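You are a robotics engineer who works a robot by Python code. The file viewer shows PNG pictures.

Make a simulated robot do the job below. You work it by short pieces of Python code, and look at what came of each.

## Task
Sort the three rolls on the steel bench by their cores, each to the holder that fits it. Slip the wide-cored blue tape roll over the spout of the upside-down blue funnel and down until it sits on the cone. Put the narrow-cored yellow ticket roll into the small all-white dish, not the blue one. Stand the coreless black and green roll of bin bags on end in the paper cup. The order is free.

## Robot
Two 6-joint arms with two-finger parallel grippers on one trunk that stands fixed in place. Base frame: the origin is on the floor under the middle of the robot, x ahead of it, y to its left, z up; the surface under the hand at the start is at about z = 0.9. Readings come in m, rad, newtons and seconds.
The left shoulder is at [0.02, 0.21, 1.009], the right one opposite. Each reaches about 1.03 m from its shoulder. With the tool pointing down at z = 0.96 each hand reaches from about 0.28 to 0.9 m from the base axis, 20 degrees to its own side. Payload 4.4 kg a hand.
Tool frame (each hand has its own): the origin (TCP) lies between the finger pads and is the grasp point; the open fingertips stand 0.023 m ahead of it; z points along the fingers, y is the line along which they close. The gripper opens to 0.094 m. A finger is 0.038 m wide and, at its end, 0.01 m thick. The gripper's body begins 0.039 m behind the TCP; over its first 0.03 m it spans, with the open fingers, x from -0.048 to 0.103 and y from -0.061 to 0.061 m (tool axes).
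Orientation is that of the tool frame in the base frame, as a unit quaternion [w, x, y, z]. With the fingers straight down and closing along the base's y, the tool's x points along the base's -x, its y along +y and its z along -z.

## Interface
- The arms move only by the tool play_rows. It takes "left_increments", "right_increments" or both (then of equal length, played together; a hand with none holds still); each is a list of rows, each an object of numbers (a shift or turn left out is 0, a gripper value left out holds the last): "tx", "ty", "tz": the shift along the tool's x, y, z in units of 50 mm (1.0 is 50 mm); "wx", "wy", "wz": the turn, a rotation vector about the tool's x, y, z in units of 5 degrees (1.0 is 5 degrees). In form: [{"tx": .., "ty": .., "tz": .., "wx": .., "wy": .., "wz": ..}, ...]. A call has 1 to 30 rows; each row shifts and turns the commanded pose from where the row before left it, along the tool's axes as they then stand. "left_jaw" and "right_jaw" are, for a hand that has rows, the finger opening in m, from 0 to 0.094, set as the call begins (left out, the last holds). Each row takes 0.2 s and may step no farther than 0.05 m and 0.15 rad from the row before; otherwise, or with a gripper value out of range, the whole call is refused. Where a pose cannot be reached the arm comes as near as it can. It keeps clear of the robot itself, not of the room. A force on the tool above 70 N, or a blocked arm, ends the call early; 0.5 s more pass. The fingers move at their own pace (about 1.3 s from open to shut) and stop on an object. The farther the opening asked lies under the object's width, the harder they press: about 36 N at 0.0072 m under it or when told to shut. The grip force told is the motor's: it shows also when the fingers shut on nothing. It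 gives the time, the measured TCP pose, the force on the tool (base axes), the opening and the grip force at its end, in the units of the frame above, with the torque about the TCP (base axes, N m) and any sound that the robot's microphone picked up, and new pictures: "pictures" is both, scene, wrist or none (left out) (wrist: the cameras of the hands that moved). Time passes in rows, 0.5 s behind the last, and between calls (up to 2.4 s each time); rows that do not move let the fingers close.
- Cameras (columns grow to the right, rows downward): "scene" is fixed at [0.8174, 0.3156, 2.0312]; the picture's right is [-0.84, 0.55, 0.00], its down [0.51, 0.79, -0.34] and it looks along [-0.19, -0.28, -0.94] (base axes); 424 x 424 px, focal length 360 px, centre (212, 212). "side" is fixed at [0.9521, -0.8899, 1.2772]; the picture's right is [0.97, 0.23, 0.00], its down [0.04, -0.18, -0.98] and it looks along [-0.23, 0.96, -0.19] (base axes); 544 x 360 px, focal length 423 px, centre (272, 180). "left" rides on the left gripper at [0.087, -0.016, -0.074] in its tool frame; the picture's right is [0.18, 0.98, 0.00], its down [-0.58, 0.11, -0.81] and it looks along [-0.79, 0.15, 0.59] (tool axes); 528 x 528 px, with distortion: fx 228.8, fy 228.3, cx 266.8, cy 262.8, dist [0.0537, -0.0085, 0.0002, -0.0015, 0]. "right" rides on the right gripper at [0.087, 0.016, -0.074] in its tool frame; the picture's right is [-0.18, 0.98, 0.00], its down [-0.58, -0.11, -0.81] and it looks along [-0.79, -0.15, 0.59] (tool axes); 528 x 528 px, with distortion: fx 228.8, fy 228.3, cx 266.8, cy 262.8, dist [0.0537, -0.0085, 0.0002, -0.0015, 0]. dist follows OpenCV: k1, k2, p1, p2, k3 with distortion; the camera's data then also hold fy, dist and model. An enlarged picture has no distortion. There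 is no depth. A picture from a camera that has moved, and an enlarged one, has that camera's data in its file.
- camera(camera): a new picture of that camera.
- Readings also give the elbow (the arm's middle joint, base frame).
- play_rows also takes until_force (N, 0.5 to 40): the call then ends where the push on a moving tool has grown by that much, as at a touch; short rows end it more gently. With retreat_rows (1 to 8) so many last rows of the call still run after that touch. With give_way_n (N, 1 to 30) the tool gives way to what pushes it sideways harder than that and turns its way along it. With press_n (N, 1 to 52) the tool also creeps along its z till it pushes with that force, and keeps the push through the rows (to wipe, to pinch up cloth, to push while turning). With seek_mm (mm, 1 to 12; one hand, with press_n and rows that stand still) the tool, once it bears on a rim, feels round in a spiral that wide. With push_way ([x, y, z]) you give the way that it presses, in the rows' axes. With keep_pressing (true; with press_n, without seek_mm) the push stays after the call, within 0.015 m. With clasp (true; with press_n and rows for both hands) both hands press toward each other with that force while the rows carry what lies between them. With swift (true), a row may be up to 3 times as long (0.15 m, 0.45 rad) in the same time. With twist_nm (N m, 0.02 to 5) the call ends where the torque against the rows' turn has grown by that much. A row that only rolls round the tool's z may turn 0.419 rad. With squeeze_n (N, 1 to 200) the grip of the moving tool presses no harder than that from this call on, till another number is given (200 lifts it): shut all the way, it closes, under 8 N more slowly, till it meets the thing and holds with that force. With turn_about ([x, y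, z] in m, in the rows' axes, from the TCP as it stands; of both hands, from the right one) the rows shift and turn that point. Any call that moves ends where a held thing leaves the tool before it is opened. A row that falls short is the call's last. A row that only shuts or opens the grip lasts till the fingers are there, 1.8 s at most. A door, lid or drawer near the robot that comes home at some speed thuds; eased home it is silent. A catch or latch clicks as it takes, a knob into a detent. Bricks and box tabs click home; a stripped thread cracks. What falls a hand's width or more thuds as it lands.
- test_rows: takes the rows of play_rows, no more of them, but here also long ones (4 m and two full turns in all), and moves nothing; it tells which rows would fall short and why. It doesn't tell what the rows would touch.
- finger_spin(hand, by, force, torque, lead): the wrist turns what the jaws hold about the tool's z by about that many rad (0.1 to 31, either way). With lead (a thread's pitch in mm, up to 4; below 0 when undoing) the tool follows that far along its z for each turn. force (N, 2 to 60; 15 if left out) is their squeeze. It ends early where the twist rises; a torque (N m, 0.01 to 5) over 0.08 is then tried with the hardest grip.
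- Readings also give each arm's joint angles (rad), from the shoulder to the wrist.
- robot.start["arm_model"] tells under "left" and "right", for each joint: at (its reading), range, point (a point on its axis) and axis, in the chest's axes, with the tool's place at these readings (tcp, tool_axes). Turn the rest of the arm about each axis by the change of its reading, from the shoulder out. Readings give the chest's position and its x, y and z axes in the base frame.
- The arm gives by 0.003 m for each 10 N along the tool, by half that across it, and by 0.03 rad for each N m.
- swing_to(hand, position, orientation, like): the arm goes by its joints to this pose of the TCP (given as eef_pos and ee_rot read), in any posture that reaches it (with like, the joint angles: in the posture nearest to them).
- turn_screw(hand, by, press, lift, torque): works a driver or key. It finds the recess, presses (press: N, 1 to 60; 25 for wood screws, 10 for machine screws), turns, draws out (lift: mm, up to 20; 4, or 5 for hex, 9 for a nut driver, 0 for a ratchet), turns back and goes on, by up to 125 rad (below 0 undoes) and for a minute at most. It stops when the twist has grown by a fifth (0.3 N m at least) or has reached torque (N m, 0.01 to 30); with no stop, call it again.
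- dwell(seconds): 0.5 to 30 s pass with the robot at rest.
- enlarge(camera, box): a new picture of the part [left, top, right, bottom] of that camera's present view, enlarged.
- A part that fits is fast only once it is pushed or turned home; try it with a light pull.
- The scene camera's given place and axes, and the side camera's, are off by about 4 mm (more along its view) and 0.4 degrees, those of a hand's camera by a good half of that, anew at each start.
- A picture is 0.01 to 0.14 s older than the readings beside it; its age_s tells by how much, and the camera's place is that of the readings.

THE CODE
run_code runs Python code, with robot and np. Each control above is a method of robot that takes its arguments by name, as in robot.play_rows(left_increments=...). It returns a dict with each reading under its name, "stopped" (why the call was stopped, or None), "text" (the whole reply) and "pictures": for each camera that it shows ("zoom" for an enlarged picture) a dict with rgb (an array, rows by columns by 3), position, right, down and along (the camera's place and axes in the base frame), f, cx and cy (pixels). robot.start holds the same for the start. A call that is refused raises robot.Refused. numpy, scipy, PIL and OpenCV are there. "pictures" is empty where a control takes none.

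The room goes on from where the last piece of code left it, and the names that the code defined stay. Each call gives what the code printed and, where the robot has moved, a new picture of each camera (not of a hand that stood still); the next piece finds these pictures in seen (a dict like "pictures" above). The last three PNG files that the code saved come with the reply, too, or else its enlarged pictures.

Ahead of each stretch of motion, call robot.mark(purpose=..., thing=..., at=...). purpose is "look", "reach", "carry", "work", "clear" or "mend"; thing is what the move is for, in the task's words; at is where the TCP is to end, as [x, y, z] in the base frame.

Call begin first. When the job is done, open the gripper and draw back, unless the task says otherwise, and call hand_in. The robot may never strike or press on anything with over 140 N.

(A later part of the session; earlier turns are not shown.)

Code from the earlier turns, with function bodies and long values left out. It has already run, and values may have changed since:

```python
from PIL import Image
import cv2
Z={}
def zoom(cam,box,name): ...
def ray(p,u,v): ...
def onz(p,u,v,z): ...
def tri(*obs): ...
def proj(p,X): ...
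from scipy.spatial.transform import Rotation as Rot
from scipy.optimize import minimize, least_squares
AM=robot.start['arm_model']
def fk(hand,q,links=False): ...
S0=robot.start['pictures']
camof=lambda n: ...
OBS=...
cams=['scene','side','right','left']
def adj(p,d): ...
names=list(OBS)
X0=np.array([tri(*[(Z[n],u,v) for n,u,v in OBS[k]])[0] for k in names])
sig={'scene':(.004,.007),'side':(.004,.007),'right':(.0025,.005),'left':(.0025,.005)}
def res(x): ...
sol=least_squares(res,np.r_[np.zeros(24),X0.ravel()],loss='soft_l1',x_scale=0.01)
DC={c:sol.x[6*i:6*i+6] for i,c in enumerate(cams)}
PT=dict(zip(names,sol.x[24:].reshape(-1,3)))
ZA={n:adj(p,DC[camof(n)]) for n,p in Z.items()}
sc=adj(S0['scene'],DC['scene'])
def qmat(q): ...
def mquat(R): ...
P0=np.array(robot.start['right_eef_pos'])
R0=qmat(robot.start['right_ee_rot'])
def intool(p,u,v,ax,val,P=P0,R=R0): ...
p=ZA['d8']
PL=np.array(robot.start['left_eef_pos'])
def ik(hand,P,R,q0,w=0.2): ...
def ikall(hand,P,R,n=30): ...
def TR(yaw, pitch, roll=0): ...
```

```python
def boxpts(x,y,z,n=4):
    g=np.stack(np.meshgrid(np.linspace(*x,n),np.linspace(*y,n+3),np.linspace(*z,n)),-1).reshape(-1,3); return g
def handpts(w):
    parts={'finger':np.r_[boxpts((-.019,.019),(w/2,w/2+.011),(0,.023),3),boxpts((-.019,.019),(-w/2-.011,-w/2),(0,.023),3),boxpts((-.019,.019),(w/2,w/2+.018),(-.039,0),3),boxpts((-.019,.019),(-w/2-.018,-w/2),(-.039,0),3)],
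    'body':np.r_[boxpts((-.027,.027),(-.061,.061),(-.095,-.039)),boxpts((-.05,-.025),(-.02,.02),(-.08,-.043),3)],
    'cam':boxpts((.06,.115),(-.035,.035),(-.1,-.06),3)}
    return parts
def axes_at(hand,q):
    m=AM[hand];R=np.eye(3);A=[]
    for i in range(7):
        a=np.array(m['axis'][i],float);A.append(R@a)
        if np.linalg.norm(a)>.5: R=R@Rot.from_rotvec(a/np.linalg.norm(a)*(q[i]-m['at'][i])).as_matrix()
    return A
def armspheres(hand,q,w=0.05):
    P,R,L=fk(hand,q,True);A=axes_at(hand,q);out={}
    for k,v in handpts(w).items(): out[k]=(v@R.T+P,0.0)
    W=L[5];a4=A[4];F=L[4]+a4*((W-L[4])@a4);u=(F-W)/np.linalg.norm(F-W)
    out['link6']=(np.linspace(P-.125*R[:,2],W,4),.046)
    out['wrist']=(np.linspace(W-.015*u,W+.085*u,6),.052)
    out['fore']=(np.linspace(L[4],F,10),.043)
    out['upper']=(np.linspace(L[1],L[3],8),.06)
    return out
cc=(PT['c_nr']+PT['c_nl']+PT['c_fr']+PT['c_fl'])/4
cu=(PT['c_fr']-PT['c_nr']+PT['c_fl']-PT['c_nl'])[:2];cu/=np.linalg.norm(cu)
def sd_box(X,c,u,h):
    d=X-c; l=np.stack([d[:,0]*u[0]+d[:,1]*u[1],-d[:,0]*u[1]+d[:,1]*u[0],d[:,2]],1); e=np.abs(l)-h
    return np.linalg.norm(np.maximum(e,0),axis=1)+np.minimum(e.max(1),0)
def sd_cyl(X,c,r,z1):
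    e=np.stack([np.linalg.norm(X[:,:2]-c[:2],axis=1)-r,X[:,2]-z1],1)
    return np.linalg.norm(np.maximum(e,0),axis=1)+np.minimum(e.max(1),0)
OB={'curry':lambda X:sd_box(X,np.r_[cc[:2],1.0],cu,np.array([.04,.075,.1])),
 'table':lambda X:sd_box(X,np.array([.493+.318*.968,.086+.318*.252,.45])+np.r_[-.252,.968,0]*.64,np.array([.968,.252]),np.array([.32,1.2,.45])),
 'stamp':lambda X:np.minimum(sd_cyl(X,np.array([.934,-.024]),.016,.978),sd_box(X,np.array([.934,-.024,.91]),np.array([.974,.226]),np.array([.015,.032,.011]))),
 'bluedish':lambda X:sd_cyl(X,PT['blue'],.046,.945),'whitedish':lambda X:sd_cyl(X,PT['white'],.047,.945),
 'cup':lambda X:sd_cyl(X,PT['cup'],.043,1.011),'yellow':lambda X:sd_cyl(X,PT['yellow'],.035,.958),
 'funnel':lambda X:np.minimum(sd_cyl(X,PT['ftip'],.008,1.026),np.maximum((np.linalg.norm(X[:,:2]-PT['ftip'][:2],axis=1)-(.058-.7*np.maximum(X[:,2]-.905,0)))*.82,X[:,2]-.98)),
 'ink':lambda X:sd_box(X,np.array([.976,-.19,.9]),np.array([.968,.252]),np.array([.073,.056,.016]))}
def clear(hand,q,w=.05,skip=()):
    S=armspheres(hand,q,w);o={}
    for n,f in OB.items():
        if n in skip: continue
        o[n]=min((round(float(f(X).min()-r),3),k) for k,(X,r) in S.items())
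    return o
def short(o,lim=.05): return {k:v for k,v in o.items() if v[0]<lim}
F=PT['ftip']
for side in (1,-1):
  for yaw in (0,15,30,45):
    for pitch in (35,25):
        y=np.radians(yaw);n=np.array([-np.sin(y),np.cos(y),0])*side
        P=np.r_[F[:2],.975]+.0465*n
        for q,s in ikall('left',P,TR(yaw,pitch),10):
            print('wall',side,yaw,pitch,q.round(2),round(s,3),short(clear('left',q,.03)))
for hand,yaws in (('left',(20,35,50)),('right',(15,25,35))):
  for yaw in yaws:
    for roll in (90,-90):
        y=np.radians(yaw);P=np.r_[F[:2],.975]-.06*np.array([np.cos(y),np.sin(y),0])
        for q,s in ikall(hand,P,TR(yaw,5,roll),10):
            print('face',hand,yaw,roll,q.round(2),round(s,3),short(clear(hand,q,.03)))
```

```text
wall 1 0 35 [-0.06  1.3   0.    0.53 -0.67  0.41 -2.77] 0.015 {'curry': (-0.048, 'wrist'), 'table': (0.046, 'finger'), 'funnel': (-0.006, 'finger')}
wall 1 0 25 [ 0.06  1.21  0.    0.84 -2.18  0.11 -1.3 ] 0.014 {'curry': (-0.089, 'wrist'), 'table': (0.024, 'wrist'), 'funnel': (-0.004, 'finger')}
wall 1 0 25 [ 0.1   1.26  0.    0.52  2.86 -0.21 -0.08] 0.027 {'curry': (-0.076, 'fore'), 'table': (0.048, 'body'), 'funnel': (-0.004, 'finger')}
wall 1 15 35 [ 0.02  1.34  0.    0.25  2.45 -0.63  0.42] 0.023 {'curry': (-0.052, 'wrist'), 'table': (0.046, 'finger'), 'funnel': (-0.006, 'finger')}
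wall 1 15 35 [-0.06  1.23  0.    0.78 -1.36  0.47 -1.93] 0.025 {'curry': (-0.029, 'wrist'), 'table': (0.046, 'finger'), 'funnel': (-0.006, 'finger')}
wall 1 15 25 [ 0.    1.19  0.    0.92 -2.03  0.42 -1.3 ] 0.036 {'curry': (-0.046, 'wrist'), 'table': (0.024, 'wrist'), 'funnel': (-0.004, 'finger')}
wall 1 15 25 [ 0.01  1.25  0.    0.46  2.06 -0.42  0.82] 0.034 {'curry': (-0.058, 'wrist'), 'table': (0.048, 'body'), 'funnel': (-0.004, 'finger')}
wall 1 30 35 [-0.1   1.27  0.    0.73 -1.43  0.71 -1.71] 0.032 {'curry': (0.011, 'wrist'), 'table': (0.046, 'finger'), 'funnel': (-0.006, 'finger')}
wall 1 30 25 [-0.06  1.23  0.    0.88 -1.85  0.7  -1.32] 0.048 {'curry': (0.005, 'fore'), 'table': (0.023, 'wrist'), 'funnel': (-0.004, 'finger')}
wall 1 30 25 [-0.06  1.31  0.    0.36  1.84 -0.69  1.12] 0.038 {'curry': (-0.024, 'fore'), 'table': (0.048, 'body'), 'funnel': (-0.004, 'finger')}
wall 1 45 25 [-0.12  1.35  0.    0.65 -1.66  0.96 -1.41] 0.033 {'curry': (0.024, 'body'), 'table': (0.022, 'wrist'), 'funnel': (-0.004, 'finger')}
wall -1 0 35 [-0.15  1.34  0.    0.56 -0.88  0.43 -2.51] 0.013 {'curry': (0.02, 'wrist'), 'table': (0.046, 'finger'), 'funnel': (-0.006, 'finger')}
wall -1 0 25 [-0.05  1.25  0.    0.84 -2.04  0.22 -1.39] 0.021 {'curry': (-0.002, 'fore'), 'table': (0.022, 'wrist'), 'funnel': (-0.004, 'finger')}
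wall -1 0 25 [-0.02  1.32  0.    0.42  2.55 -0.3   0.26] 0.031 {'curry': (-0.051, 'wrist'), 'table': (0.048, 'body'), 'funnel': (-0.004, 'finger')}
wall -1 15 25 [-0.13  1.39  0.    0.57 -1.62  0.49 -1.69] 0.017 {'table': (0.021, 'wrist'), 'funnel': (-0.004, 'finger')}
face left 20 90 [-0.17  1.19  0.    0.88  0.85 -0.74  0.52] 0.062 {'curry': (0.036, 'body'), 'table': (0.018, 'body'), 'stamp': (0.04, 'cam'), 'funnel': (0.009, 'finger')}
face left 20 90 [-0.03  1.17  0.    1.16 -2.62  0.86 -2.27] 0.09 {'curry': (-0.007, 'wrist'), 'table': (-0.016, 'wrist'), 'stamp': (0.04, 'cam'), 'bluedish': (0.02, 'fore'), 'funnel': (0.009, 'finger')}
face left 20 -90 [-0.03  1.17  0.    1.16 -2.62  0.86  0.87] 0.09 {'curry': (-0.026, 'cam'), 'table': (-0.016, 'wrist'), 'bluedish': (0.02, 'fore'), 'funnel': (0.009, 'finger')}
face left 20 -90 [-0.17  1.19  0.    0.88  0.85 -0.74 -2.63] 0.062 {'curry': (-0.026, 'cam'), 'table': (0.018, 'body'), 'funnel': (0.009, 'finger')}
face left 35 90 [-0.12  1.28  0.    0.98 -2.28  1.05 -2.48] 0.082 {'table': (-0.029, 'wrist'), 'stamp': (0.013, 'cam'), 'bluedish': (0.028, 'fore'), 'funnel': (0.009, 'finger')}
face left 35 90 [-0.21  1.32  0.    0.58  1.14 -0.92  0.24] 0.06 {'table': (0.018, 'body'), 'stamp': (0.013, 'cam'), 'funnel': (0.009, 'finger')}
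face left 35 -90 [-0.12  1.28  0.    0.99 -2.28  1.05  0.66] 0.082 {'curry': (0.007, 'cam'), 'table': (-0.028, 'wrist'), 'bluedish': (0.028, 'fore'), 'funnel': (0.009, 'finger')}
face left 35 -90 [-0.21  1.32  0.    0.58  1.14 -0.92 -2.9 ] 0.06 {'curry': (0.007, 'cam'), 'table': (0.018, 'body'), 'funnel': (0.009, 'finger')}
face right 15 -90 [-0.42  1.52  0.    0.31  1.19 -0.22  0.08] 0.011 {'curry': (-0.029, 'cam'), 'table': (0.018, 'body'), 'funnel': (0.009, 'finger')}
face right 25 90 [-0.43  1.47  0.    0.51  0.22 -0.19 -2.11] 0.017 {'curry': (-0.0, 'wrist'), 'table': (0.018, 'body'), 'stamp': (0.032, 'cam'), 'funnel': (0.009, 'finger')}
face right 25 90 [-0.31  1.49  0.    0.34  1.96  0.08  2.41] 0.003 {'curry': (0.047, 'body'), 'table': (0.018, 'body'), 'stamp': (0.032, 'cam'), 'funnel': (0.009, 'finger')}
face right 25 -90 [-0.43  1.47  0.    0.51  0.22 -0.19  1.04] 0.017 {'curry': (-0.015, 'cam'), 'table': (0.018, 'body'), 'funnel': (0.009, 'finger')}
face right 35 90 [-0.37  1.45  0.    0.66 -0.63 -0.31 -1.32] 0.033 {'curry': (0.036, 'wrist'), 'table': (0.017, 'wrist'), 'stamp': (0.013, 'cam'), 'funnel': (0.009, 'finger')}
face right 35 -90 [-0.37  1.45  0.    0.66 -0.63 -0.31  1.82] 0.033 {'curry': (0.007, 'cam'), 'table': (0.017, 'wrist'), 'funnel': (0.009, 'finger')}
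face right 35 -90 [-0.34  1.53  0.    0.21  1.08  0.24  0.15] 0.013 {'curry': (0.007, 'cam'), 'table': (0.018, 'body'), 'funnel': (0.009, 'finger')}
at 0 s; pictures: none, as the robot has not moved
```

```python
def zoom(cam,box,name,save=True):
    r=robot.enlarge(camera=cam,box=box)
    p=r['pictures']['zoom']; Z[name]=p; ZA[name]=adj(p,DC[cam]) if (cam in('scene','side') or r.get('t',0)==0) else p
    if save: Image.fromarray(p['rgb']).save(name+'.png')
    return ZA[name]
def circ(c,r,n=120,R=np.eye(3)):
    a=np.linspace(0,2*np.pi,n,endpoint=False); return np.array(c)+(np.stack([np.cos(a),np.sin(a),0*a],1)*r)@R.T
def overlay(p,sets,name=None,k=1):
    im=cv2.resize(p['rgb'],None,fx=k,fy=k,interpolation=cv2.INTER_CUBIC).copy()
    for i,X in enumerate(sets):
        for u,v in proj(p,X):
            if abs(u)<5000 and abs(v)<5000: cv2.circle(im,(int(round(u*k-.5)),int(round(v*k-.5))),1,[(255,0,0),(0,255,0),(255,0,255),(0,255,255)][i%4],-1)
    if name: Image.fromarray(im).save(name+'.png')
    return im
def tile(ims,name):
    H=max(i.shape[0] for i in ims)
    Image.fromarray(np.concatenate([np.pad(i,((0,H-i.shape[0]),(0,0),(0,0))) for i in ims],1)).save(name+'.png')
from scipy.ndimage import map_coordinates, gaussian_filter
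def edgescore(p,X,s=1.2,cache={}):
    key=(id(p['rgb']),s)
    if key not in cache:
        g=p['rgb'].astype(float); cache[key]=np.sqrt(sum(gaussian_filter(g[...,c],s,order=(0,1))**2+gaussian_filter(g[...,c],s,order=(1,0))**2 for c in range(3)))
    uv=proj(p,X)-.5
    return np.sqrt(map_coordinates(cache[key],[uv[:,1],uv[:,0]],order=1)).mean()
def fitcirc(ps,c,r,ss=(2.5,1.2)):
    x=np.r_[c,r]
    for s in ss:
        x=minimize(lambda x:-sum(edgescore(p,circ(x[:3],x[3]),s) for p in ps),x,method='Nelder-Mead',options=dict(initial_simplex=np.r_[[x],x+np.eye(4)*.001],xatol=1e-5,fatol=1e-4)).x
    return x
zoom('scene',[148,183,218,253],'sy',0);zoom('side',[195,230,285,290],'dy',0);zoom('left',[46,113,134,201],'ly',0);zoom('right',[388,52,476,140],'ry',0)
zoom('scene',[237,285,307,355],'sw',0);zoom('side',[219,184,309,244],'dw',0);zoom('left',[262,124,350,212],'lw',0)
ps=[ZA[n] for n in('sy','dy','ly','ry')]
YC=fitcirc(ps,PT['yellow'],.034);print('yellow',YC)
tile([overlay(p,[circ(YC[:3],YC[3],40),circ([*YC[:2],.9],YC[3],40)]) for p in ps],'oy')
ps=[ZA[n] for n in('sw','dw','lw')]
WC=fitcirc(ps,PT['white'],.047);print('white',WC)
tile([overlay(p,[circ(WC[:3],WC[3],40),circ(WC[:3],.04,40),circ([*WC[:2],.906],.038,40)]) for p in ps],'ow')
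zoom('scene',[97,309,167,379],'sf',0);zoom('side',[345,198,435,258],'df',0);zoom('right',[440,186,528,274],'rf',0)
ps=[ZA[n] for n in('sf','df','rf')]
tile([overlay(p,[circ([*F[:2],.9],.06,40),circ([*F[:2],.932],.038,30),circ([*F[:2],.975],.009,10),circ([*F[:2],1.025],.006,8)]) for p in ps],'of')
```

```text
yellow [ 0.6836 -0.0489  0.9573  0.0339]
white [0.6313 0.3569 0.9458 0.0445]
at 0 s; pictures: ow.png, of.png
```

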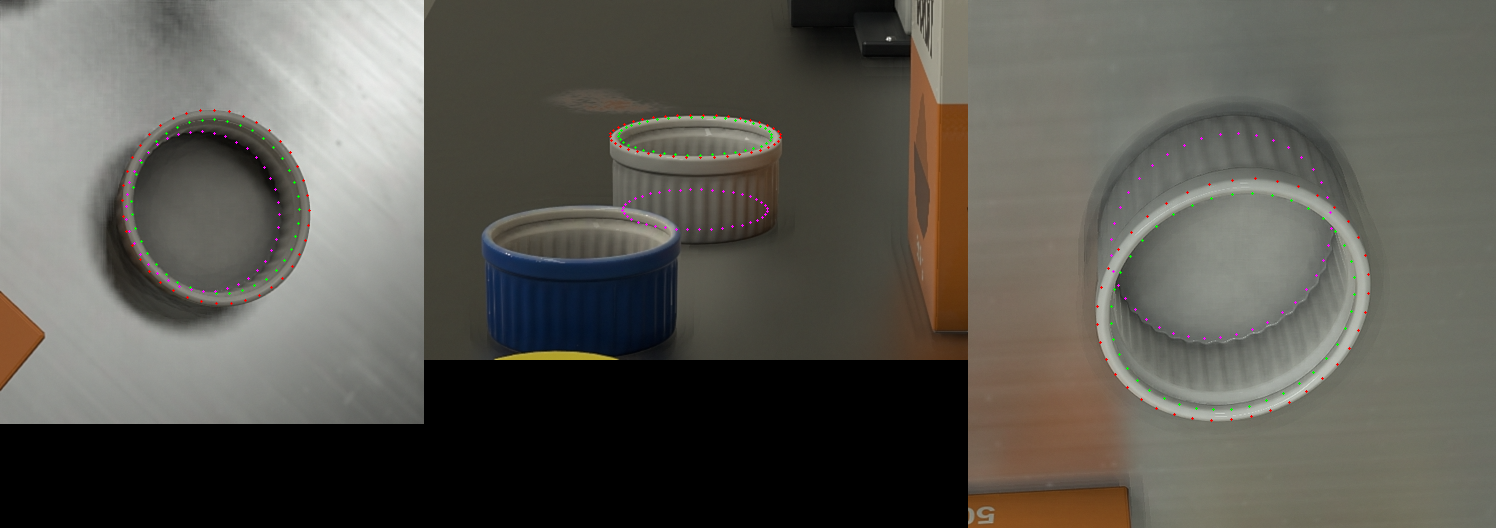

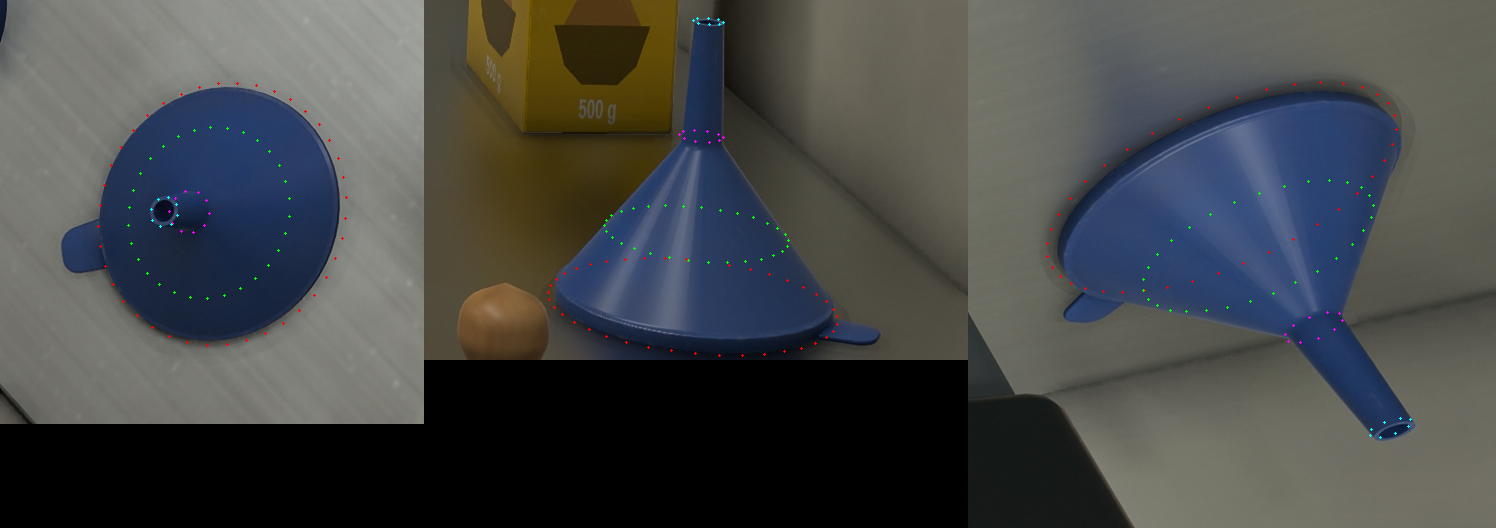

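View /workdir/runs/start0/oy.png

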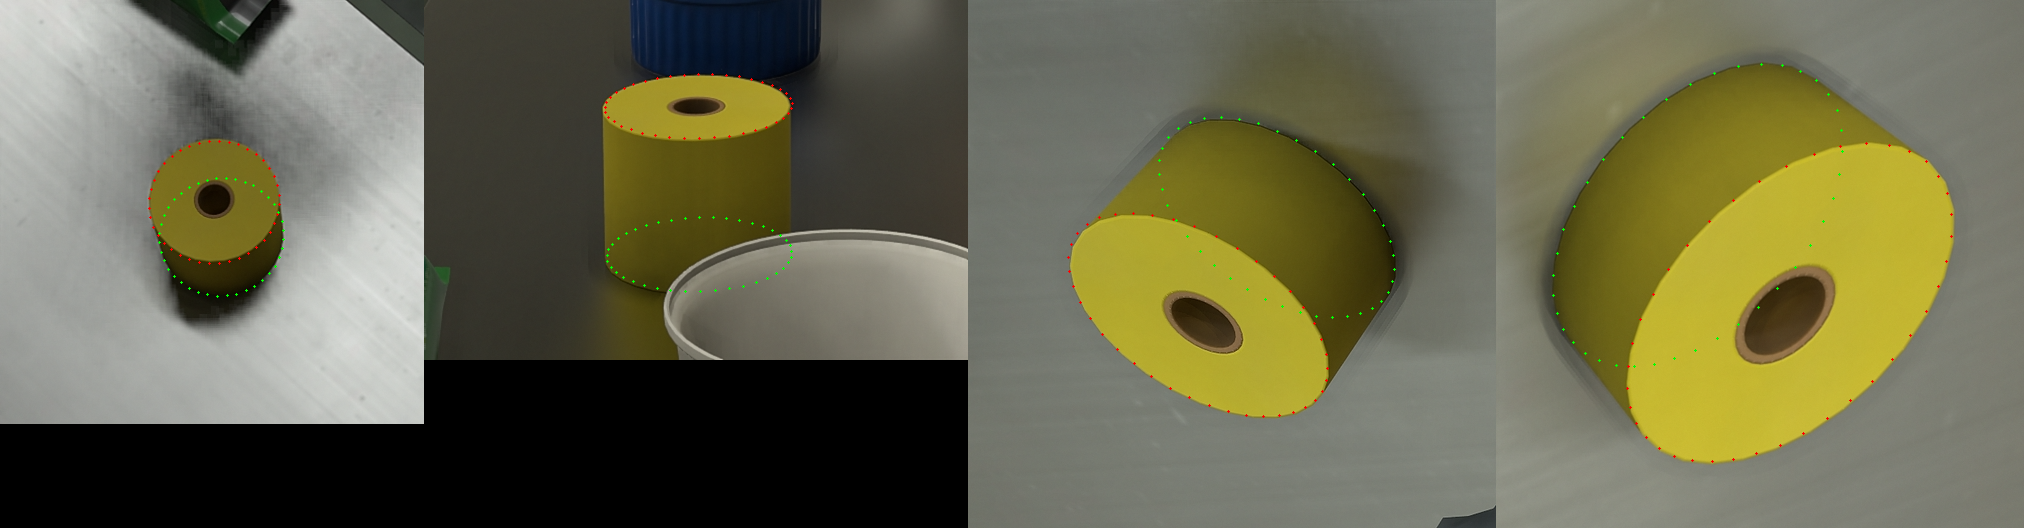

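```python
ps=[ZA[n] for n in('s6','d5')]
TC=fitcirc(ps,PT['tape'],.055);print('tape outer',TC); print('tape core',fitcirc(ps,TC[:3],.0375,(1.0,)))
zoom('side',[200,262,335,360],'dc',0);zoom('right',[225,160,313,248],'rc',0)
ps=[ZA[n] for n in('s5','dc','rc')]
CC=fitcirc(ps,PT['cup'],.043);print('cup',CC)
tile([overlay(p,[circ(CC[:3],CC[3],40),circ([*CC[:2],.9],.029,30)]) for p in ps],'oc')
BA_=(PT['b_ng']+PT['b_nb'])/2;BB_=(PT['b_fg']+PT['b_fb'])/2
bd=BA_-BB_;bd[2]=0;BL=np.linalg.norm(bd);bd/=BL;BM=(BA_+BB_)/2;BM[2]=.9225
print(BL,bd,BM,np.degrees(np.arctan2(bd[1],bd[0])))
Rb=np.stack([np.cross([0,0,1],bd),[0,0,1.],bd],1)
tile([overlay(ZA[n],[np.concatenate([circ(BM+bd*s,.0225,24,Rb) for s in(-.06,0,.06)]),np.array([BA_,BB_])]) for n in('s4','d4','r1')],'ob')
tile([overlay(ZA[n],[circ(TC[:3],TC[3],40),circ([*TC[:2],.9],TC[3],40),circ(TC[:3],.038,30)]) for n in('s6','d5')],'ot')
```

```text
tape outer [1.1007 0.02   0.9249 0.0561]
tape core [1.1008 0.02   0.925  0.038 ]
cup [ 0.8087 -0.3195  1.013   0.0444]
0.190514573518398 [ 0.3548 -0.9349  0.    ] [ 0.6315 -0.2314  0.9225] -69.21650831654776
at 0 s; pictures: oc.png, ob.png, ot.png
```

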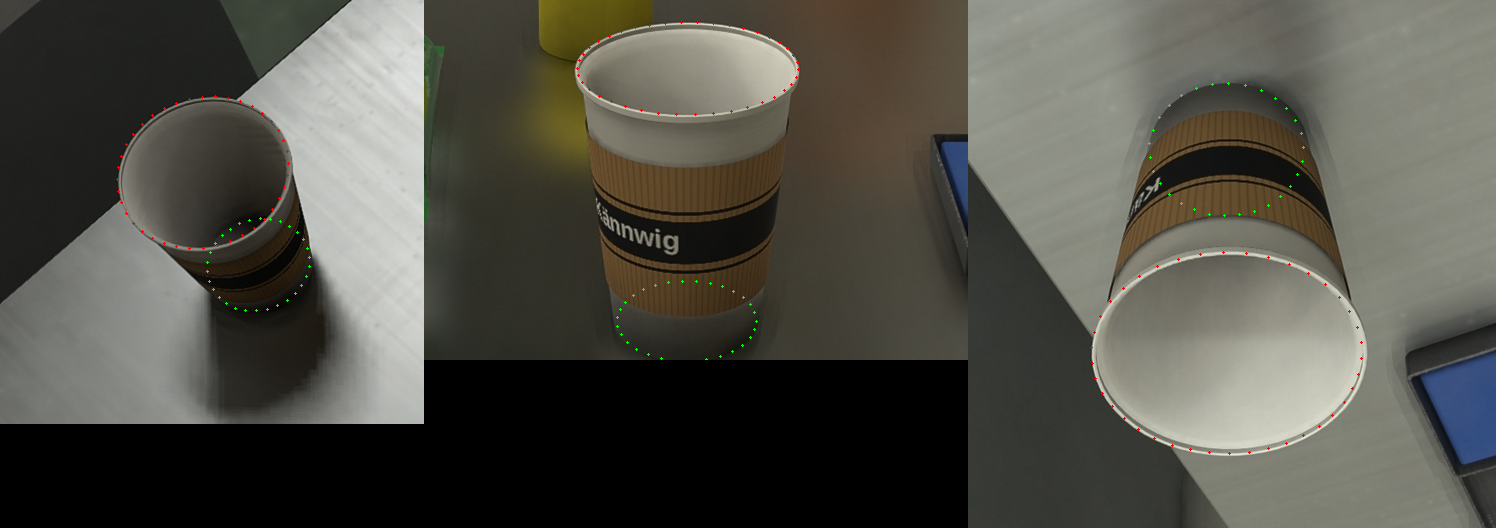

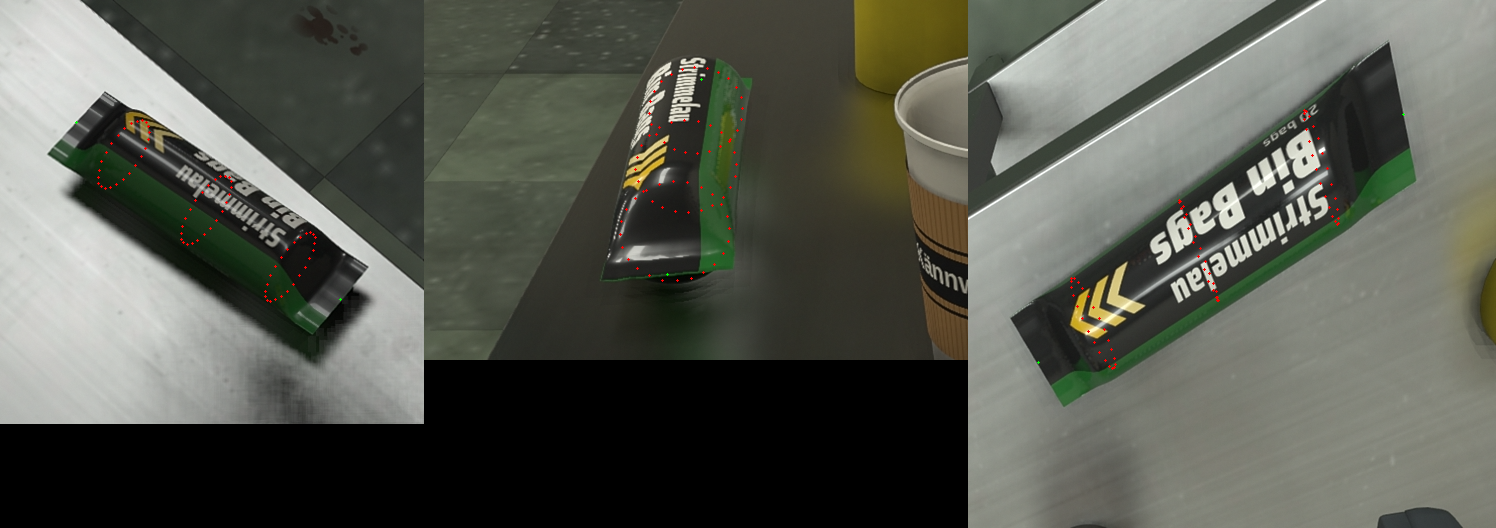

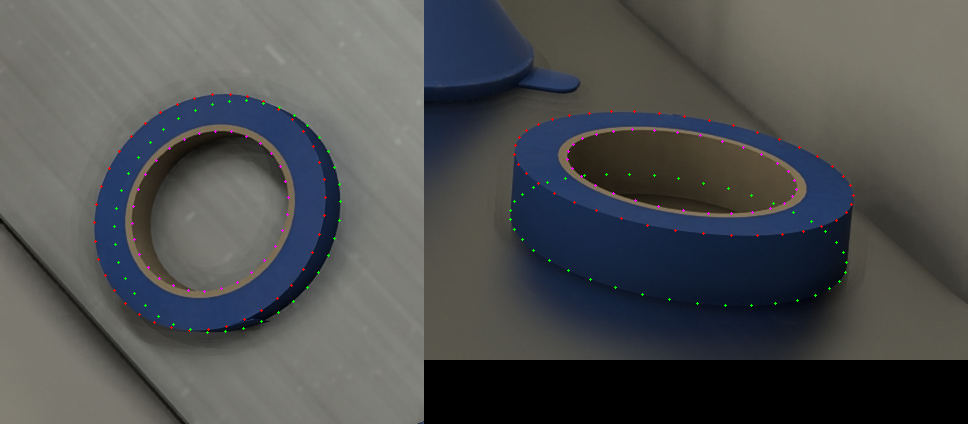

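```python
def handpts(w):
    return {'finger':np.r_[boxpts((-.019,.019),(w/2,w/2+.011),(0,.023),3),boxpts((-.019,.019),(-w/2-.011,-w/2),(0,.023),3),boxpts((-.019,.019),(w/2,w/2+.018),(-.039,0),3),boxpts((-.019,.019),(-w/2-.018,-w/2),(-.039,0),3)],
    'body':np.r_[boxpts((-.027,.027),(-.061,.061),(-.095,-.039),5),boxpts((-.05,-.025),(-.02,.02),(-.08,-.043),4)],
    'cam':np.array([[x,y,z] for x,z in((.1,-.062),(.117,-.082),(.1,-.104),(.078,-.082),(.06,-.09)) for y in(-.035,0,.035)])}
beta=np.radians(45);LB=.147;OFF=.011
f_t=np.array([-np.sin(beta),0,np.cos(beta)]);g_t=np.array([np.cos(beta),0,np.sin(beta)])
TIP=LB*f_t+OFF*g_t
def show(tag,hand,P,R,w=.046,skip=(),n=14,lim=.04):
    for q,s in ikall(hand,P,R,n): print(tag,q.round(2),round(s,3),short(clear(hand,q,w,skip),lim))
for sgn,h in((1,-69.2),(-1,110.8)):
    R=TR(h,45,180);P=BM+sgn*bd*BL/2-R@TIP
    print('pick',h,P,R@f_t);show(' ','right',P,R,.08,('yellow',))
for h,pt in((12,10),(5,10),(0,10),(5,15),(5,5)):
    R=TR(h,pt);y=np.radians(h);P=np.r_[TC[:2],.913]-.01*np.array([np.cos(y),np.sin(y),0])-R@TIP
    print('hook',h,pt,P);show(' ','right',P,R,skip=('yellow',))
R=TR(15,45);P=np.array([.53,.02,.906])-R@TIP;print('drag end',P);show(' ','right',P,R,skip=('yellow',))
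R=TR(-8,45);P=np.r_[CC[:2],1.03]-R@TIP;print('over cup',P);show(' ','right',P,R,skip=('yellow',))
for h in(14.6,0):
    y=np.radians(h);R=TR(h,0,90);P=np.array([.539,.02,.9125])-.064*np.array([np.cos(y),np.sin(y),0]);print('edge',h,P);show(' ','left',P,R,.06,('yellow',))
```

```text
pick -69.2 [ 0.6131 -0.183   0.9335] [ 0.3551 -0.9348  0.    ]
  [-0.29  0.75  0.    2.08 -1.41  1.14  2.66] 0.098 {'table': (0.004, 'finger')}
  [-0.24  0.78  0.    1.69  1.83 -1.2  -0.87] 0.115 {'table': (0.004, 'finger')}
pick 110.8 [ 0.6499 -0.2797  0.9335] [-0.3551  0.9348  0.    ]
  [ 0.33  0.8   0.    1.46 -2.85 -1.28  0.79] 0.106 {'table': (0.004, 'finger'), 'cup': (0.03, 'body')}
  [ 0.14  0.81  0.    1.32  0.36  1.35 -2.16] 0.113 {'table': (0.004, 'finger'), 'cup': (0.03, 'body')}
hook 12 10 [ 0.9996 -0.0015  1.0271]
  [-0.15  1.34  0.    0.45  2.55 -0.02  0.24] 0.007 {'stamp': (0.008, 'body')}
hook 5 10 [0.9978 0.011  1.0271]
  [-0.23  1.38  0.    0.33  1.88 -0.21  0.94] 0.016 {'stamp': (0.008, 'body')}
  [-0.18  1.32  0.    0.72 -2.61  0.31 -0.83] 0.036 {'stamp': (0.008, 'body')}
hook 0 10 [0.9974 0.02   1.0271]
  [-0.22  1.35  0.    0.71 -2.4   0.42 -1.  ] 0.039 {'table': (0.035, 'wrist'), 'stamp': (0.012, 'body')}
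  [-0.26  1.43  0.    0.23  1.84 -0.33  0.99] 0.016 {'stamp': (0.012, 'body')}
hook 5 15 [1.008  0.0119 1.0348]
  [-0.22  1.36  0.    0.63 -2.13  0.26 -1.3 ] 0.021 {'stamp': (0.021, 'body')}
  [-0.3   1.61  0.    0.08 -1.07  0.34 -2.37] 0.023 {'stamp': (0.021, 'body')}
hook 5 5 [0.9882 0.0101 1.0185]
  [-0.29  1.33  0.    0.5   1.02 -0.28  1.82] 0.019 {'stamp': (-0.004, 'body')}
  [-0.17  1.31  0.    0.78 -2.86  0.42 -0.6 ] 0.048 {'table': (0.034, 'wrist'), 'stamp': (-0.004, 'body')}
drag end [0.5194 0.0172 1.053 ]
  [-0.47  0.43  0.    2.37 -2.25  0.5  -0.9 ] 0.049 {}
  [-0.56  0.45  0.    2.02  1.63 -0.44  1.52] 0.041 {}
over cup [ 0.7978 -0.318   1.177 ]
  [-0.09  0.54  0.    1.48 -0.96  0.5  -2.34] 0.041 {}
  [ 0.07  0.57  0.    1.19  2.61 -0.6   0.25] 0.066 {}
edge 14.6 [0.4771 0.0039 0.9125]
  [-0.48  1.05  0.    2.54 -2.34  1.99 -1.59] 0.093 {'table': (0.011, 'finger')}
  [-0.73  1.08  0.    2.24  0.99 -1.76  1.38] 0.127 {'table': (0.011, 'finger')}
edge 0 [0.475  0.02   0.9125]
  [-0.66  1.05  0.    2.4   0.68 -1.82  1.42] 0.116 {'table': (0.005, 'finger')}
at 0 s; pictures: none, as the robot has not moved
```

```python
from scipy.spatial.transform import Slerp
ST=dict(robot.start)
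def upd(r):
    ST.update({k:v for k,v in r.items() if k!='pictures'}); return r
def pose(h): return np.array(ST[h+'_eef_pos']),qmat(ST[h+'_ee_rot'])
def jq(h): return np.array(ST[h+'_joint angles'])
def lerp(a,b,t): return (a[0]+(b[0]-a[0])*t, a[1]@Rot.from_rotvec(Rot.from_matrix(a[1].T@b[1]).as_rotvec()*t).as_matrix())
def ang(a,b): return np.linalg.norm(Rot.from_matrix(a.T@b).as_rotvec())
def dense(W,blend=.04):
    # polyline through poses with rounded corners
    W=[(np.array(p,float),R) for p,R in W]; L=[np.linalg.norm(b[0]-a[0])+.1*ang(a[1],b[1])+1e-9 for a,b in zip(W,W[1:])]
    bl=blend if hasattr(blend,'__len__') else [blend]*len(W)
    out=[W[0]];cur=W[0]
    for i in range(1,len(W)):
        if i<len(W)-1:
            a=lerp(W[i],W[i-1],min(.5,bl[i-1]/L[i-1]));b=lerp(W[i],W[i+1],min(.5,bl[i-1]/L[i]))
        else: a=W[i]
        out+=[lerp(cur,a,t) for t in np.linspace(0,1,31)[1:]]
        if i<len(W)-1:
            out+=[lerp(lerp(a,W[i],t),lerp(W[i],b,t),t) for t in np.linspace(0,1,21)[1:]];cur=b
    return out
def timed(D,v=.04,w=.13,v0=.35,v1=.2,acc=.3):
    # rows at most v metres and w rad long, easing in and out
    c=np.array([max(np.linalg.norm(b[0]-a[0])/v,ang(a[1],b[1])/w,1e-9) for a,b in zip(D,D[1:])]);s=np.r_[0,np.cumsum(c)]
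    for n in range(1,400):
        k=np.arange(n);st=np.minimum(1,np.minimum(v0+acc*k,v1+acc*.7*(n-1-k)))
        if st.sum()>=s[-1]: break
    ss=np.cumsum(st)*s[-1]/st.sum();out=[]
    for x in ss:
        i=min(np.searchsorted(s,x,side='right')-1,len(c)-1);out.append(lerp(D[i],D[i+1],min(1,(x-s[i])/c[i])))
    return out
def torows(start,T):
    rows=[];p,R=start
    for p2,R2 in T:
        d=R.T@(p2-p)/.05;w=np.degrees(Rot.from_matrix(R.T@R2).as_rotvec())/5
        rows.append(dict(zip(('tx','ty','tz','wx','wy','wz'),[round(float(x),5) for x in np.r_[d,w]])));p,R=p2,R2
    return rows
def simulate(hand,T,q=None,w=.05,skip=(),held=None,verbose=False):
    q=jq(hand) if q is None else q;worst={};smin=9;emax=0;dq=0;Q=[]
    for i,(p,R) in enumerate(T):
        q2,e,s=ik(hand,p,R,q);dq=max(dq,np.abs(q2-q).max());q=q2;Q.append(q);smin=min(smin,s);emax=max(emax,e)
        c=clear(hand,q,w,skip)
        if held is not None:
            X,r=held;X=X@R.T+p
            for n,f in OB.items():
                if n not in skip: c['held-'+n]=(round(float((f(X)-r).min()),3),'')
        if verbose: print(i,p.round(3),q.round(2),round(e,4),round(s,3),short(c,.02))
        for k,v in c.items():
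            if k not in worst or v[0]<worst[k][0]: worst[k]=v+(i,)
    print('rows',len(T),'err %.4f smin %.3f dq %.2f'%(emax,smin,dq),'q',q.round(2),short(worst,.04))
    return Q
def rep(r,h):
    print('stopped:',r['stopped'],'| t',r['t'],'| pos',r[h+'_eef_pos'],'rot',r[h+'_ee_rot'],'F',r[h+'_ft_force'],'T',r[h+'_torque'],'w',r[h+'_grip_width'],'gf',r[h+'_grip_force'],'q',r[h+'_joint angles'])
    for l in r['text'].splitlines():
        if 'sound' in l.lower() or 'heard' in l.lower(): print(l)
def play(h,T,jaw=None,**kw):
    rows=torows(pose(h),T)
    for i in range(0,len(rows),30):
        a={h+'_increments':rows[i:i+30]}
        if jaw is not None and i==0: a[h+'_jaw']=jaw
        r=upd(robot.play_rows(**a,**kw))
        if r['stopped']: break
    rep(r,h);p,R=pose(h);print('  off by',p-T[-1][0],round(np.degrees(ang(R,T[-1][1])),2),'deg');return r
def path(h,W,blend=.04,**kw): return timed(dense([pose(h)]+W,blend),**kw)
def grip(h,jaw,n=1,**kw):
    r=upd(robot.play_rows(**{h+'_increments':[{'tz':0.0}]*n,h+'_jaw':jaw},**kw));rep(r,h);return r
RD=TR(180,90)
PY=np.array([YC[0],YC[1],.9665])
T=path('left',[(PY+[0,0,.11],RD),(PY,RD)],.06,v1=.12)
simulate('left',T,w=.094)
print(robot.test_rows(left_increments=torows(pose('left'),T))['text'])
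robot.mark(purpose='reach',thing='yellow ticket roll',at=PY.tolist())
r=play('left',T)
print(r['text'])
```

```text
rows 17 err 0.0000 smin 0.089 dq 0.08 q [-0.5   0.95  0.    1.37 -0.36  1.03  0.72] {'yellow': (0.012, 'finger', 14)}
every row is in reach
stopped: None | t 3.8 | pos [0.6833, -0.0493, 0.9654] rot [0.0, 0.0, 1.0, 0.0] F [0.0, 0.7, -0.1] T [-0.01, -0.01, 0.01] w 0.0941 gf 0.0 q [-0.503, 0.946, 0.0, 1.368, -0.358, 1.03, 0.717]
  off by [-0.0003 -0.0004 -0.0011] 0.0 deg
t: 3.8
left_eef_pos: [0.6833, -0.0493, 0.9654]
left_ee_rot: [0.0, 0.0, 1.0, 0.0]
left_ft_force: [0.0, 0.7, -0.1]
left_torque: [-0.01, -0.01, 0.01]
left_grip_width: 0.0941
left_grip_force: 0.0
left_joint angles: [-0.503, 0.946, 0.0, 1.368, -0.358, 1.03, 0.717]
left_elbow: [0.3723, 0.1094, 1.2998]
right_eef_pos: [0.5833, -0.2795, 1.2739]
right_ee_rot: [0.0, 0.0, 1.0, 0.0]
right_ft_force: [1.1, 0.0, 0.1]
right_torque: [0.02, -0.03, 0.04]
right_grip_width: 0.0939
right_grip_force: 0.0
right_joint angles: [-0.269, 0.328, 0.0, 1.389, -0.337, 1.524, 0.302]
right_elbow: [0.2033, -0.3102, 1.4286]
left joints allow a turn about the tool's z of: [3.665, -2.269]
chest position: [0.0003, 0.0001, 1.0084]
chest axes: [[1.0, 0.0, 0.0], [0.0, 1.0, 0.0], [0.0, 0.0, 1.0]]
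at 4 s; pictures: scene, left, side
```

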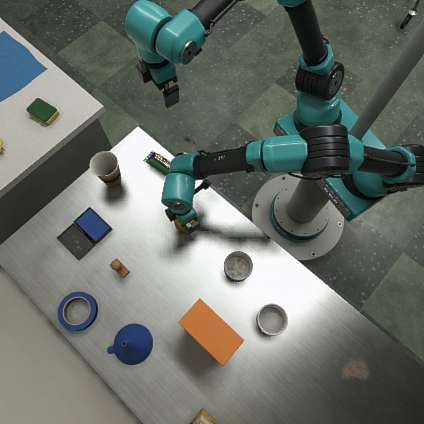

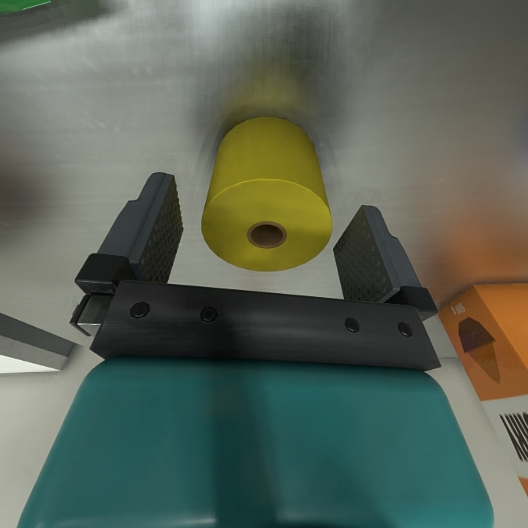

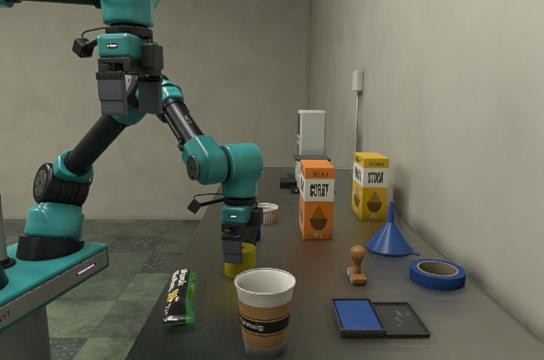

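```python
def zoom(cam,box,name,save=True):
    r=robot.enlarge(camera=cam,box=box)
    p=r['pictures']['zoom']; Z[name]=p; ZA[name]=adj(p,DC[cam]) if cam in('scene','side') else p
    if save: Image.fromarray(p['rgb']).save(name+'.png')
    return ZA[name]
def fingers(h,w=None):
    p,R=pose(h);w=ST[h+'_grip_width'] if w is None else w
    X=np.array([[x,s*(w/2+t),.023] for s in(-1,1) for t in(0,.01) for x in np.linspace(-.019,.019,5)]+[[x,s*w/2,z] for s in(-1,1) for x in(-.019,.019) for z in np.linspace(-.03,.023,6)])
    return X@R.T+p
a=zoom('left',[130,70,410,350],'ly2',0);b=zoom('side',[195,215,285,285],'dy2',0)
tile([overlay(p,[circ(YC[:3],YC[3],40),circ([*YC[:2],.9],YC[3],40),fingers('left')]) for p in(a,b)],'o1')
x=minimize(lambda x:-edgescore(a,circ([x[0],x[1],YC[2]],YC[3]),1.5),YC[:2],method='Nelder-Mead',options=dict(initial_simplex=np.r_[[YC[:2]],YC[:2]+np.eye(2)*.001],xatol=1e-5)).x
print(x,YC)
```

```text
[ 0.6828 -0.0508] [ 0.6836 -0.0489  0.9573  0.0339]
at 4 s; pictures: o1.png
```

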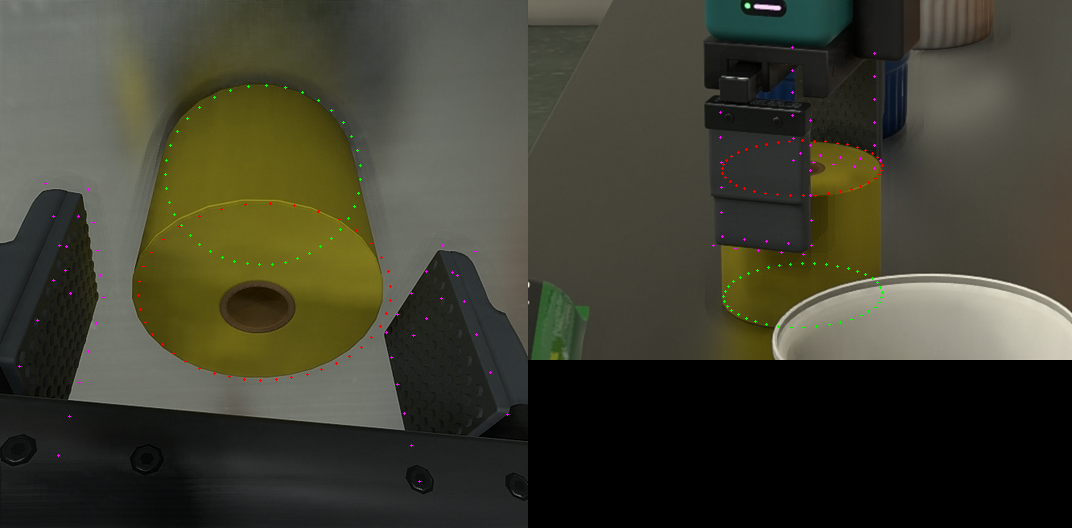

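```python
r=grip('left',0.058)
assert .062<ST['left_grip_width']<.072
PW=np.array([WC[0],WC[1],.9704])
p0,_=pose('left')
T=path('left',[(p0+[0,0,.085],RD),(PW+[0,0,.08],RD),(PW+[0,0,.052],RD)],.05,v0=.2)
simulate('left',T,w=.068,skip=('yellow',),held=(circ([0,0,.0654],.034,16),0))
robot.mark(purpose='carry',thing='yellow ticket roll',at=PW.tolist())
r=play('left',T)
```

```text
stopped: None | t 4.5 | pos [0.6833, -0.0494, 0.9653] rot [0.0, 0.0, 1.0, 0.0] F [0.3, -0.1, 1.0] T [0.01, 0.01, 0.0] w 0.0671 gf 33.6 q [-0.503, 0.946, 0.0, 1.368, -0.358, 1.03, 0.719]
rows 16 err 0.0000 smin 0.089 dq 0.07 q [ 0.01  0.52  0.    1.66 -0.42  1.    0.22] {'held-table': (0.008, '', 0), 'held-whitedish': (0.012, '', 15)}
stopped: stopped in row 6 (left hand): the held thing left the tool; the commanded pose is now the measured one | t 6.1 | pos [0.6763, 0.0055, 1.0529] rot [0.001, 0.0, 1.0, 0.0] F [0.3, -0.1, 0.0] T [-0.05, 0.04, 0.01] w 0.0579 gf 0.0 q [-0.482, 0.803, 0.0, 1.374, -0.339, 1.154, 0.649]
  off by [ 0.045  -0.3514  0.0305] 0.11 deg
at 6 s; pictures: scene, left, side
```

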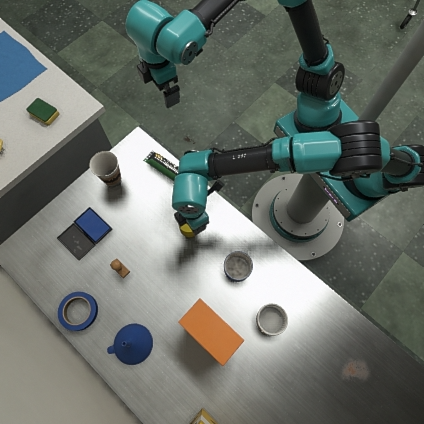

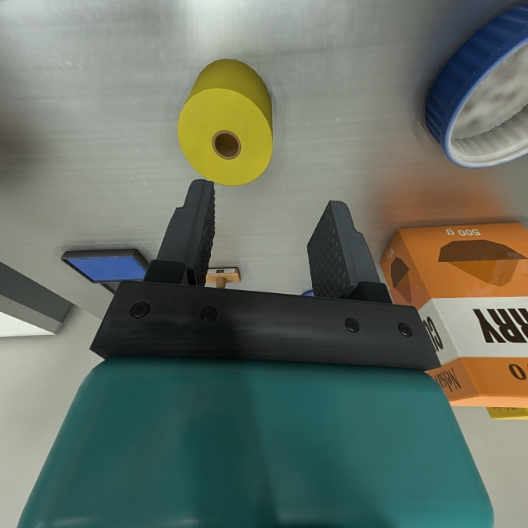

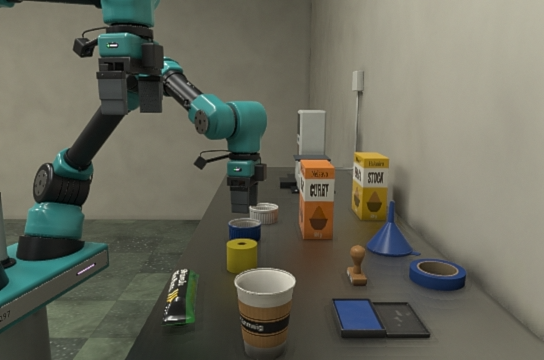

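```python
print(r['text'])
a=zoom('left',[150,45,310,205],'ly3',0);b=zoom('side',[195,225,285,285],'dy3',0);c=zoom('scene',[153,190,223,260],'sy3',0)
x0=onz(seen['left'],227,145,.9573);print(x0)
Y2=fitcirc([a,b],x0,.034);print(Y2)
tile([overlay(p,[circ(Y2[:3],Y2[3],40),circ([*Y2[:2],.9],Y2[3],40)]) for p in(a,b,c)],'o1')
zoom('left',[290,185,400,295],'lpad')
```

```text
t: 6.1
left_eef_pos: [0.6763, 0.0055, 1.0529]
left_ee_rot: [0.001, 0.0, 1.0, 0.0]
left_ft_force: [0.3, -0.1, 0.0]
left_torque: [-0.05, 0.04, 0.01]
left_grip_width: 0.0579
left_grip_force: 0.0
left_joint angles: [-0.482, 0.803, 0.0, 1.374, -0.339, 1.154, 0.649]
left_elbow: [0.3431, 0.1526, 1.3437]
right_eef_pos: [0.5824, -0.2782, 1.2726]
right_ee_rot: [0.0, -0.001, 1.0, 0.0]
right_ft_force: [0.6, 1.0, 0.0]
right_torque: [0.02, 0.0, 0.0]
right_grip_width: 0.0939
right_grip_force: 0.1
right_joint angles: [-0.269, 0.328, 0.0, 1.389, -0.337, 1.524, 0.302]
right_elbow: [0.2044, -0.3088, 1.4264]
left joints allow a turn about the tool's z of: [3.665, -2.269]
chest position: [0.0004, 0.0002, 1.0084]
chest axes: [[1.0, 0.0007, -0.0002], [-0.0007, 1.0, 0.0001], [0.0002, -0.0001, 1.0]]
stopped in row 6 (left hand): the held thing left the tool; the commanded pose is now the measured one
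[ 0.6802 -0.0242  0.9573]
[ 0.6804 -0.0244  0.9577  0.0336]
at 6 s; pictures: o1.png, lpad.png
```

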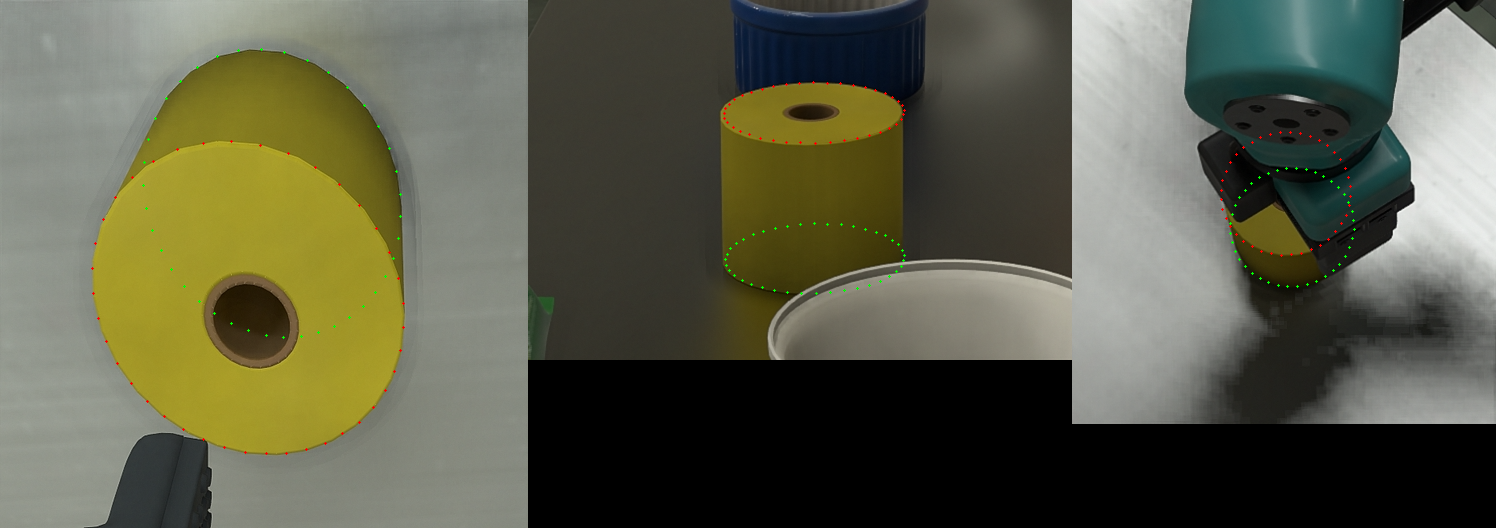

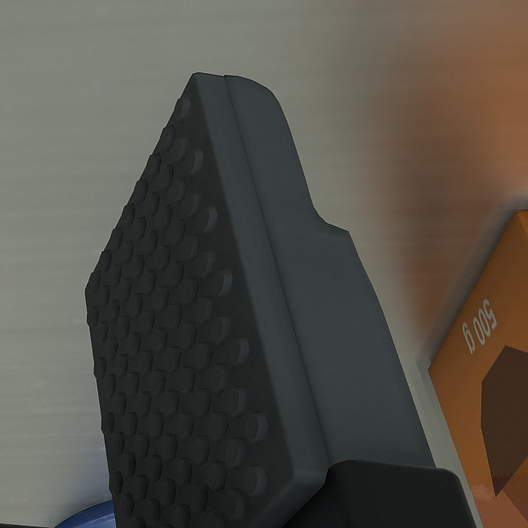

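```python
YC0=YC.copy();YC=Y2.copy()
OB['yellow']=lambda X:sd_cyl(X,YC,.034,.958)
PY=np.array([YC[0],YC[1],.955])
T=path('left',[(PY+[0,0,.055],RD),(PY,RD)],.025,v=.03,v1=.15)
simulate('left',T,w=.094)
robot.mark(purpose='mend',thing='yellow ticket roll',at=PY.tolist())
r=play('left',T,jaw=.094)
r=grip('left',0.0)
def inhand_y():
    a=zoom('left',[160,90,380,310],'ly4',0);p,R=pose('left')
    best=None
    for dz in (0.003,0,-.004,-.008):
        x=np.r_[p[:2],p[2]+dz]
        for s in(2.5,1.2):
            o=minimize(lambda x:-edgescore(a,circ(x,.0338),s),x,method='Nelder-Mead',options=dict(initial_simplex=np.r_[[x],x+np.eye(3)*.001],xatol=1e-5,fatol=1e-4));x=o.x
        if best is None or o.fun<best.fun: best=o
    print('top centre - TCP',best.x-p);return overlay(a,[circ(best.x,.0338,40)])
i1=inhand_y()
p0,_=pose('left');GZ=p0[2]-.9
robot.mark(purpose='carry',thing='yellow ticket roll',at=[WC[0],WC[1],.971])
r=play('left',path('left',[(p0+[0,0,.02],RD)],v=.01,v0=.5,v1=.5))
i2=inhand_y();tile([i1,i2],'o1')
```

```text
rows 7 err 0.0000 smin 0.089 dq 0.04 q [-0.47  0.92  0.    1.43 -0.38  0.99  0.71] {'table': (0.032, 'finger', 6), 'yellow': (0.013, 'finger', 4)}
stopped: None | t 8.0 | pos [0.6809, -0.0268, 0.9543] rot [0.0, 0.0, 1.0, 0.0] F [0.1, -0.4, 0.1] T [0.02, 0.0, -0.02] w 0.0943 gf 0.1 q [-0.473, 0.927, 0.0, 1.426, -0.375, 0.988, 0.71]
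  off by [ 0.0005 -0.0024 -0.0007] 0.0 deg
stopped: None | t 9.2 | pos [0.681, -0.0267, 0.9542] rot [0.0, 0.0, 1.0, 0.0] F [0.4, -1.1, 0.6] T [0.0, -0.02, -0.03] w 0.0673 gf 36.2 q [-0.473, 0.929, 0.0, 1.426, -0.375, 0.988, 0.709]
top centre - TCP [-0.0015 -0.0013  0.003 ]
stopped: None | t 10.4 | pos [0.6808, -0.0274, 0.9748] rot [0.0, 0.0, 1.0, 0.0] F [1.0, 0.3, -0.9] T [0.02, 0.0, 0.03] w 0.0673 gf 35.8 q [-0.482, 0.908, 0.0, 1.408, -0.363, 1.023, 0.702]
  off by [-0.0002 -0.0007  0.0006] 0.0 deg
top centre - TCP [-0.0015  0.0007  0.0032]
at 10 s; pictures: scene, left, side, o1.png
```

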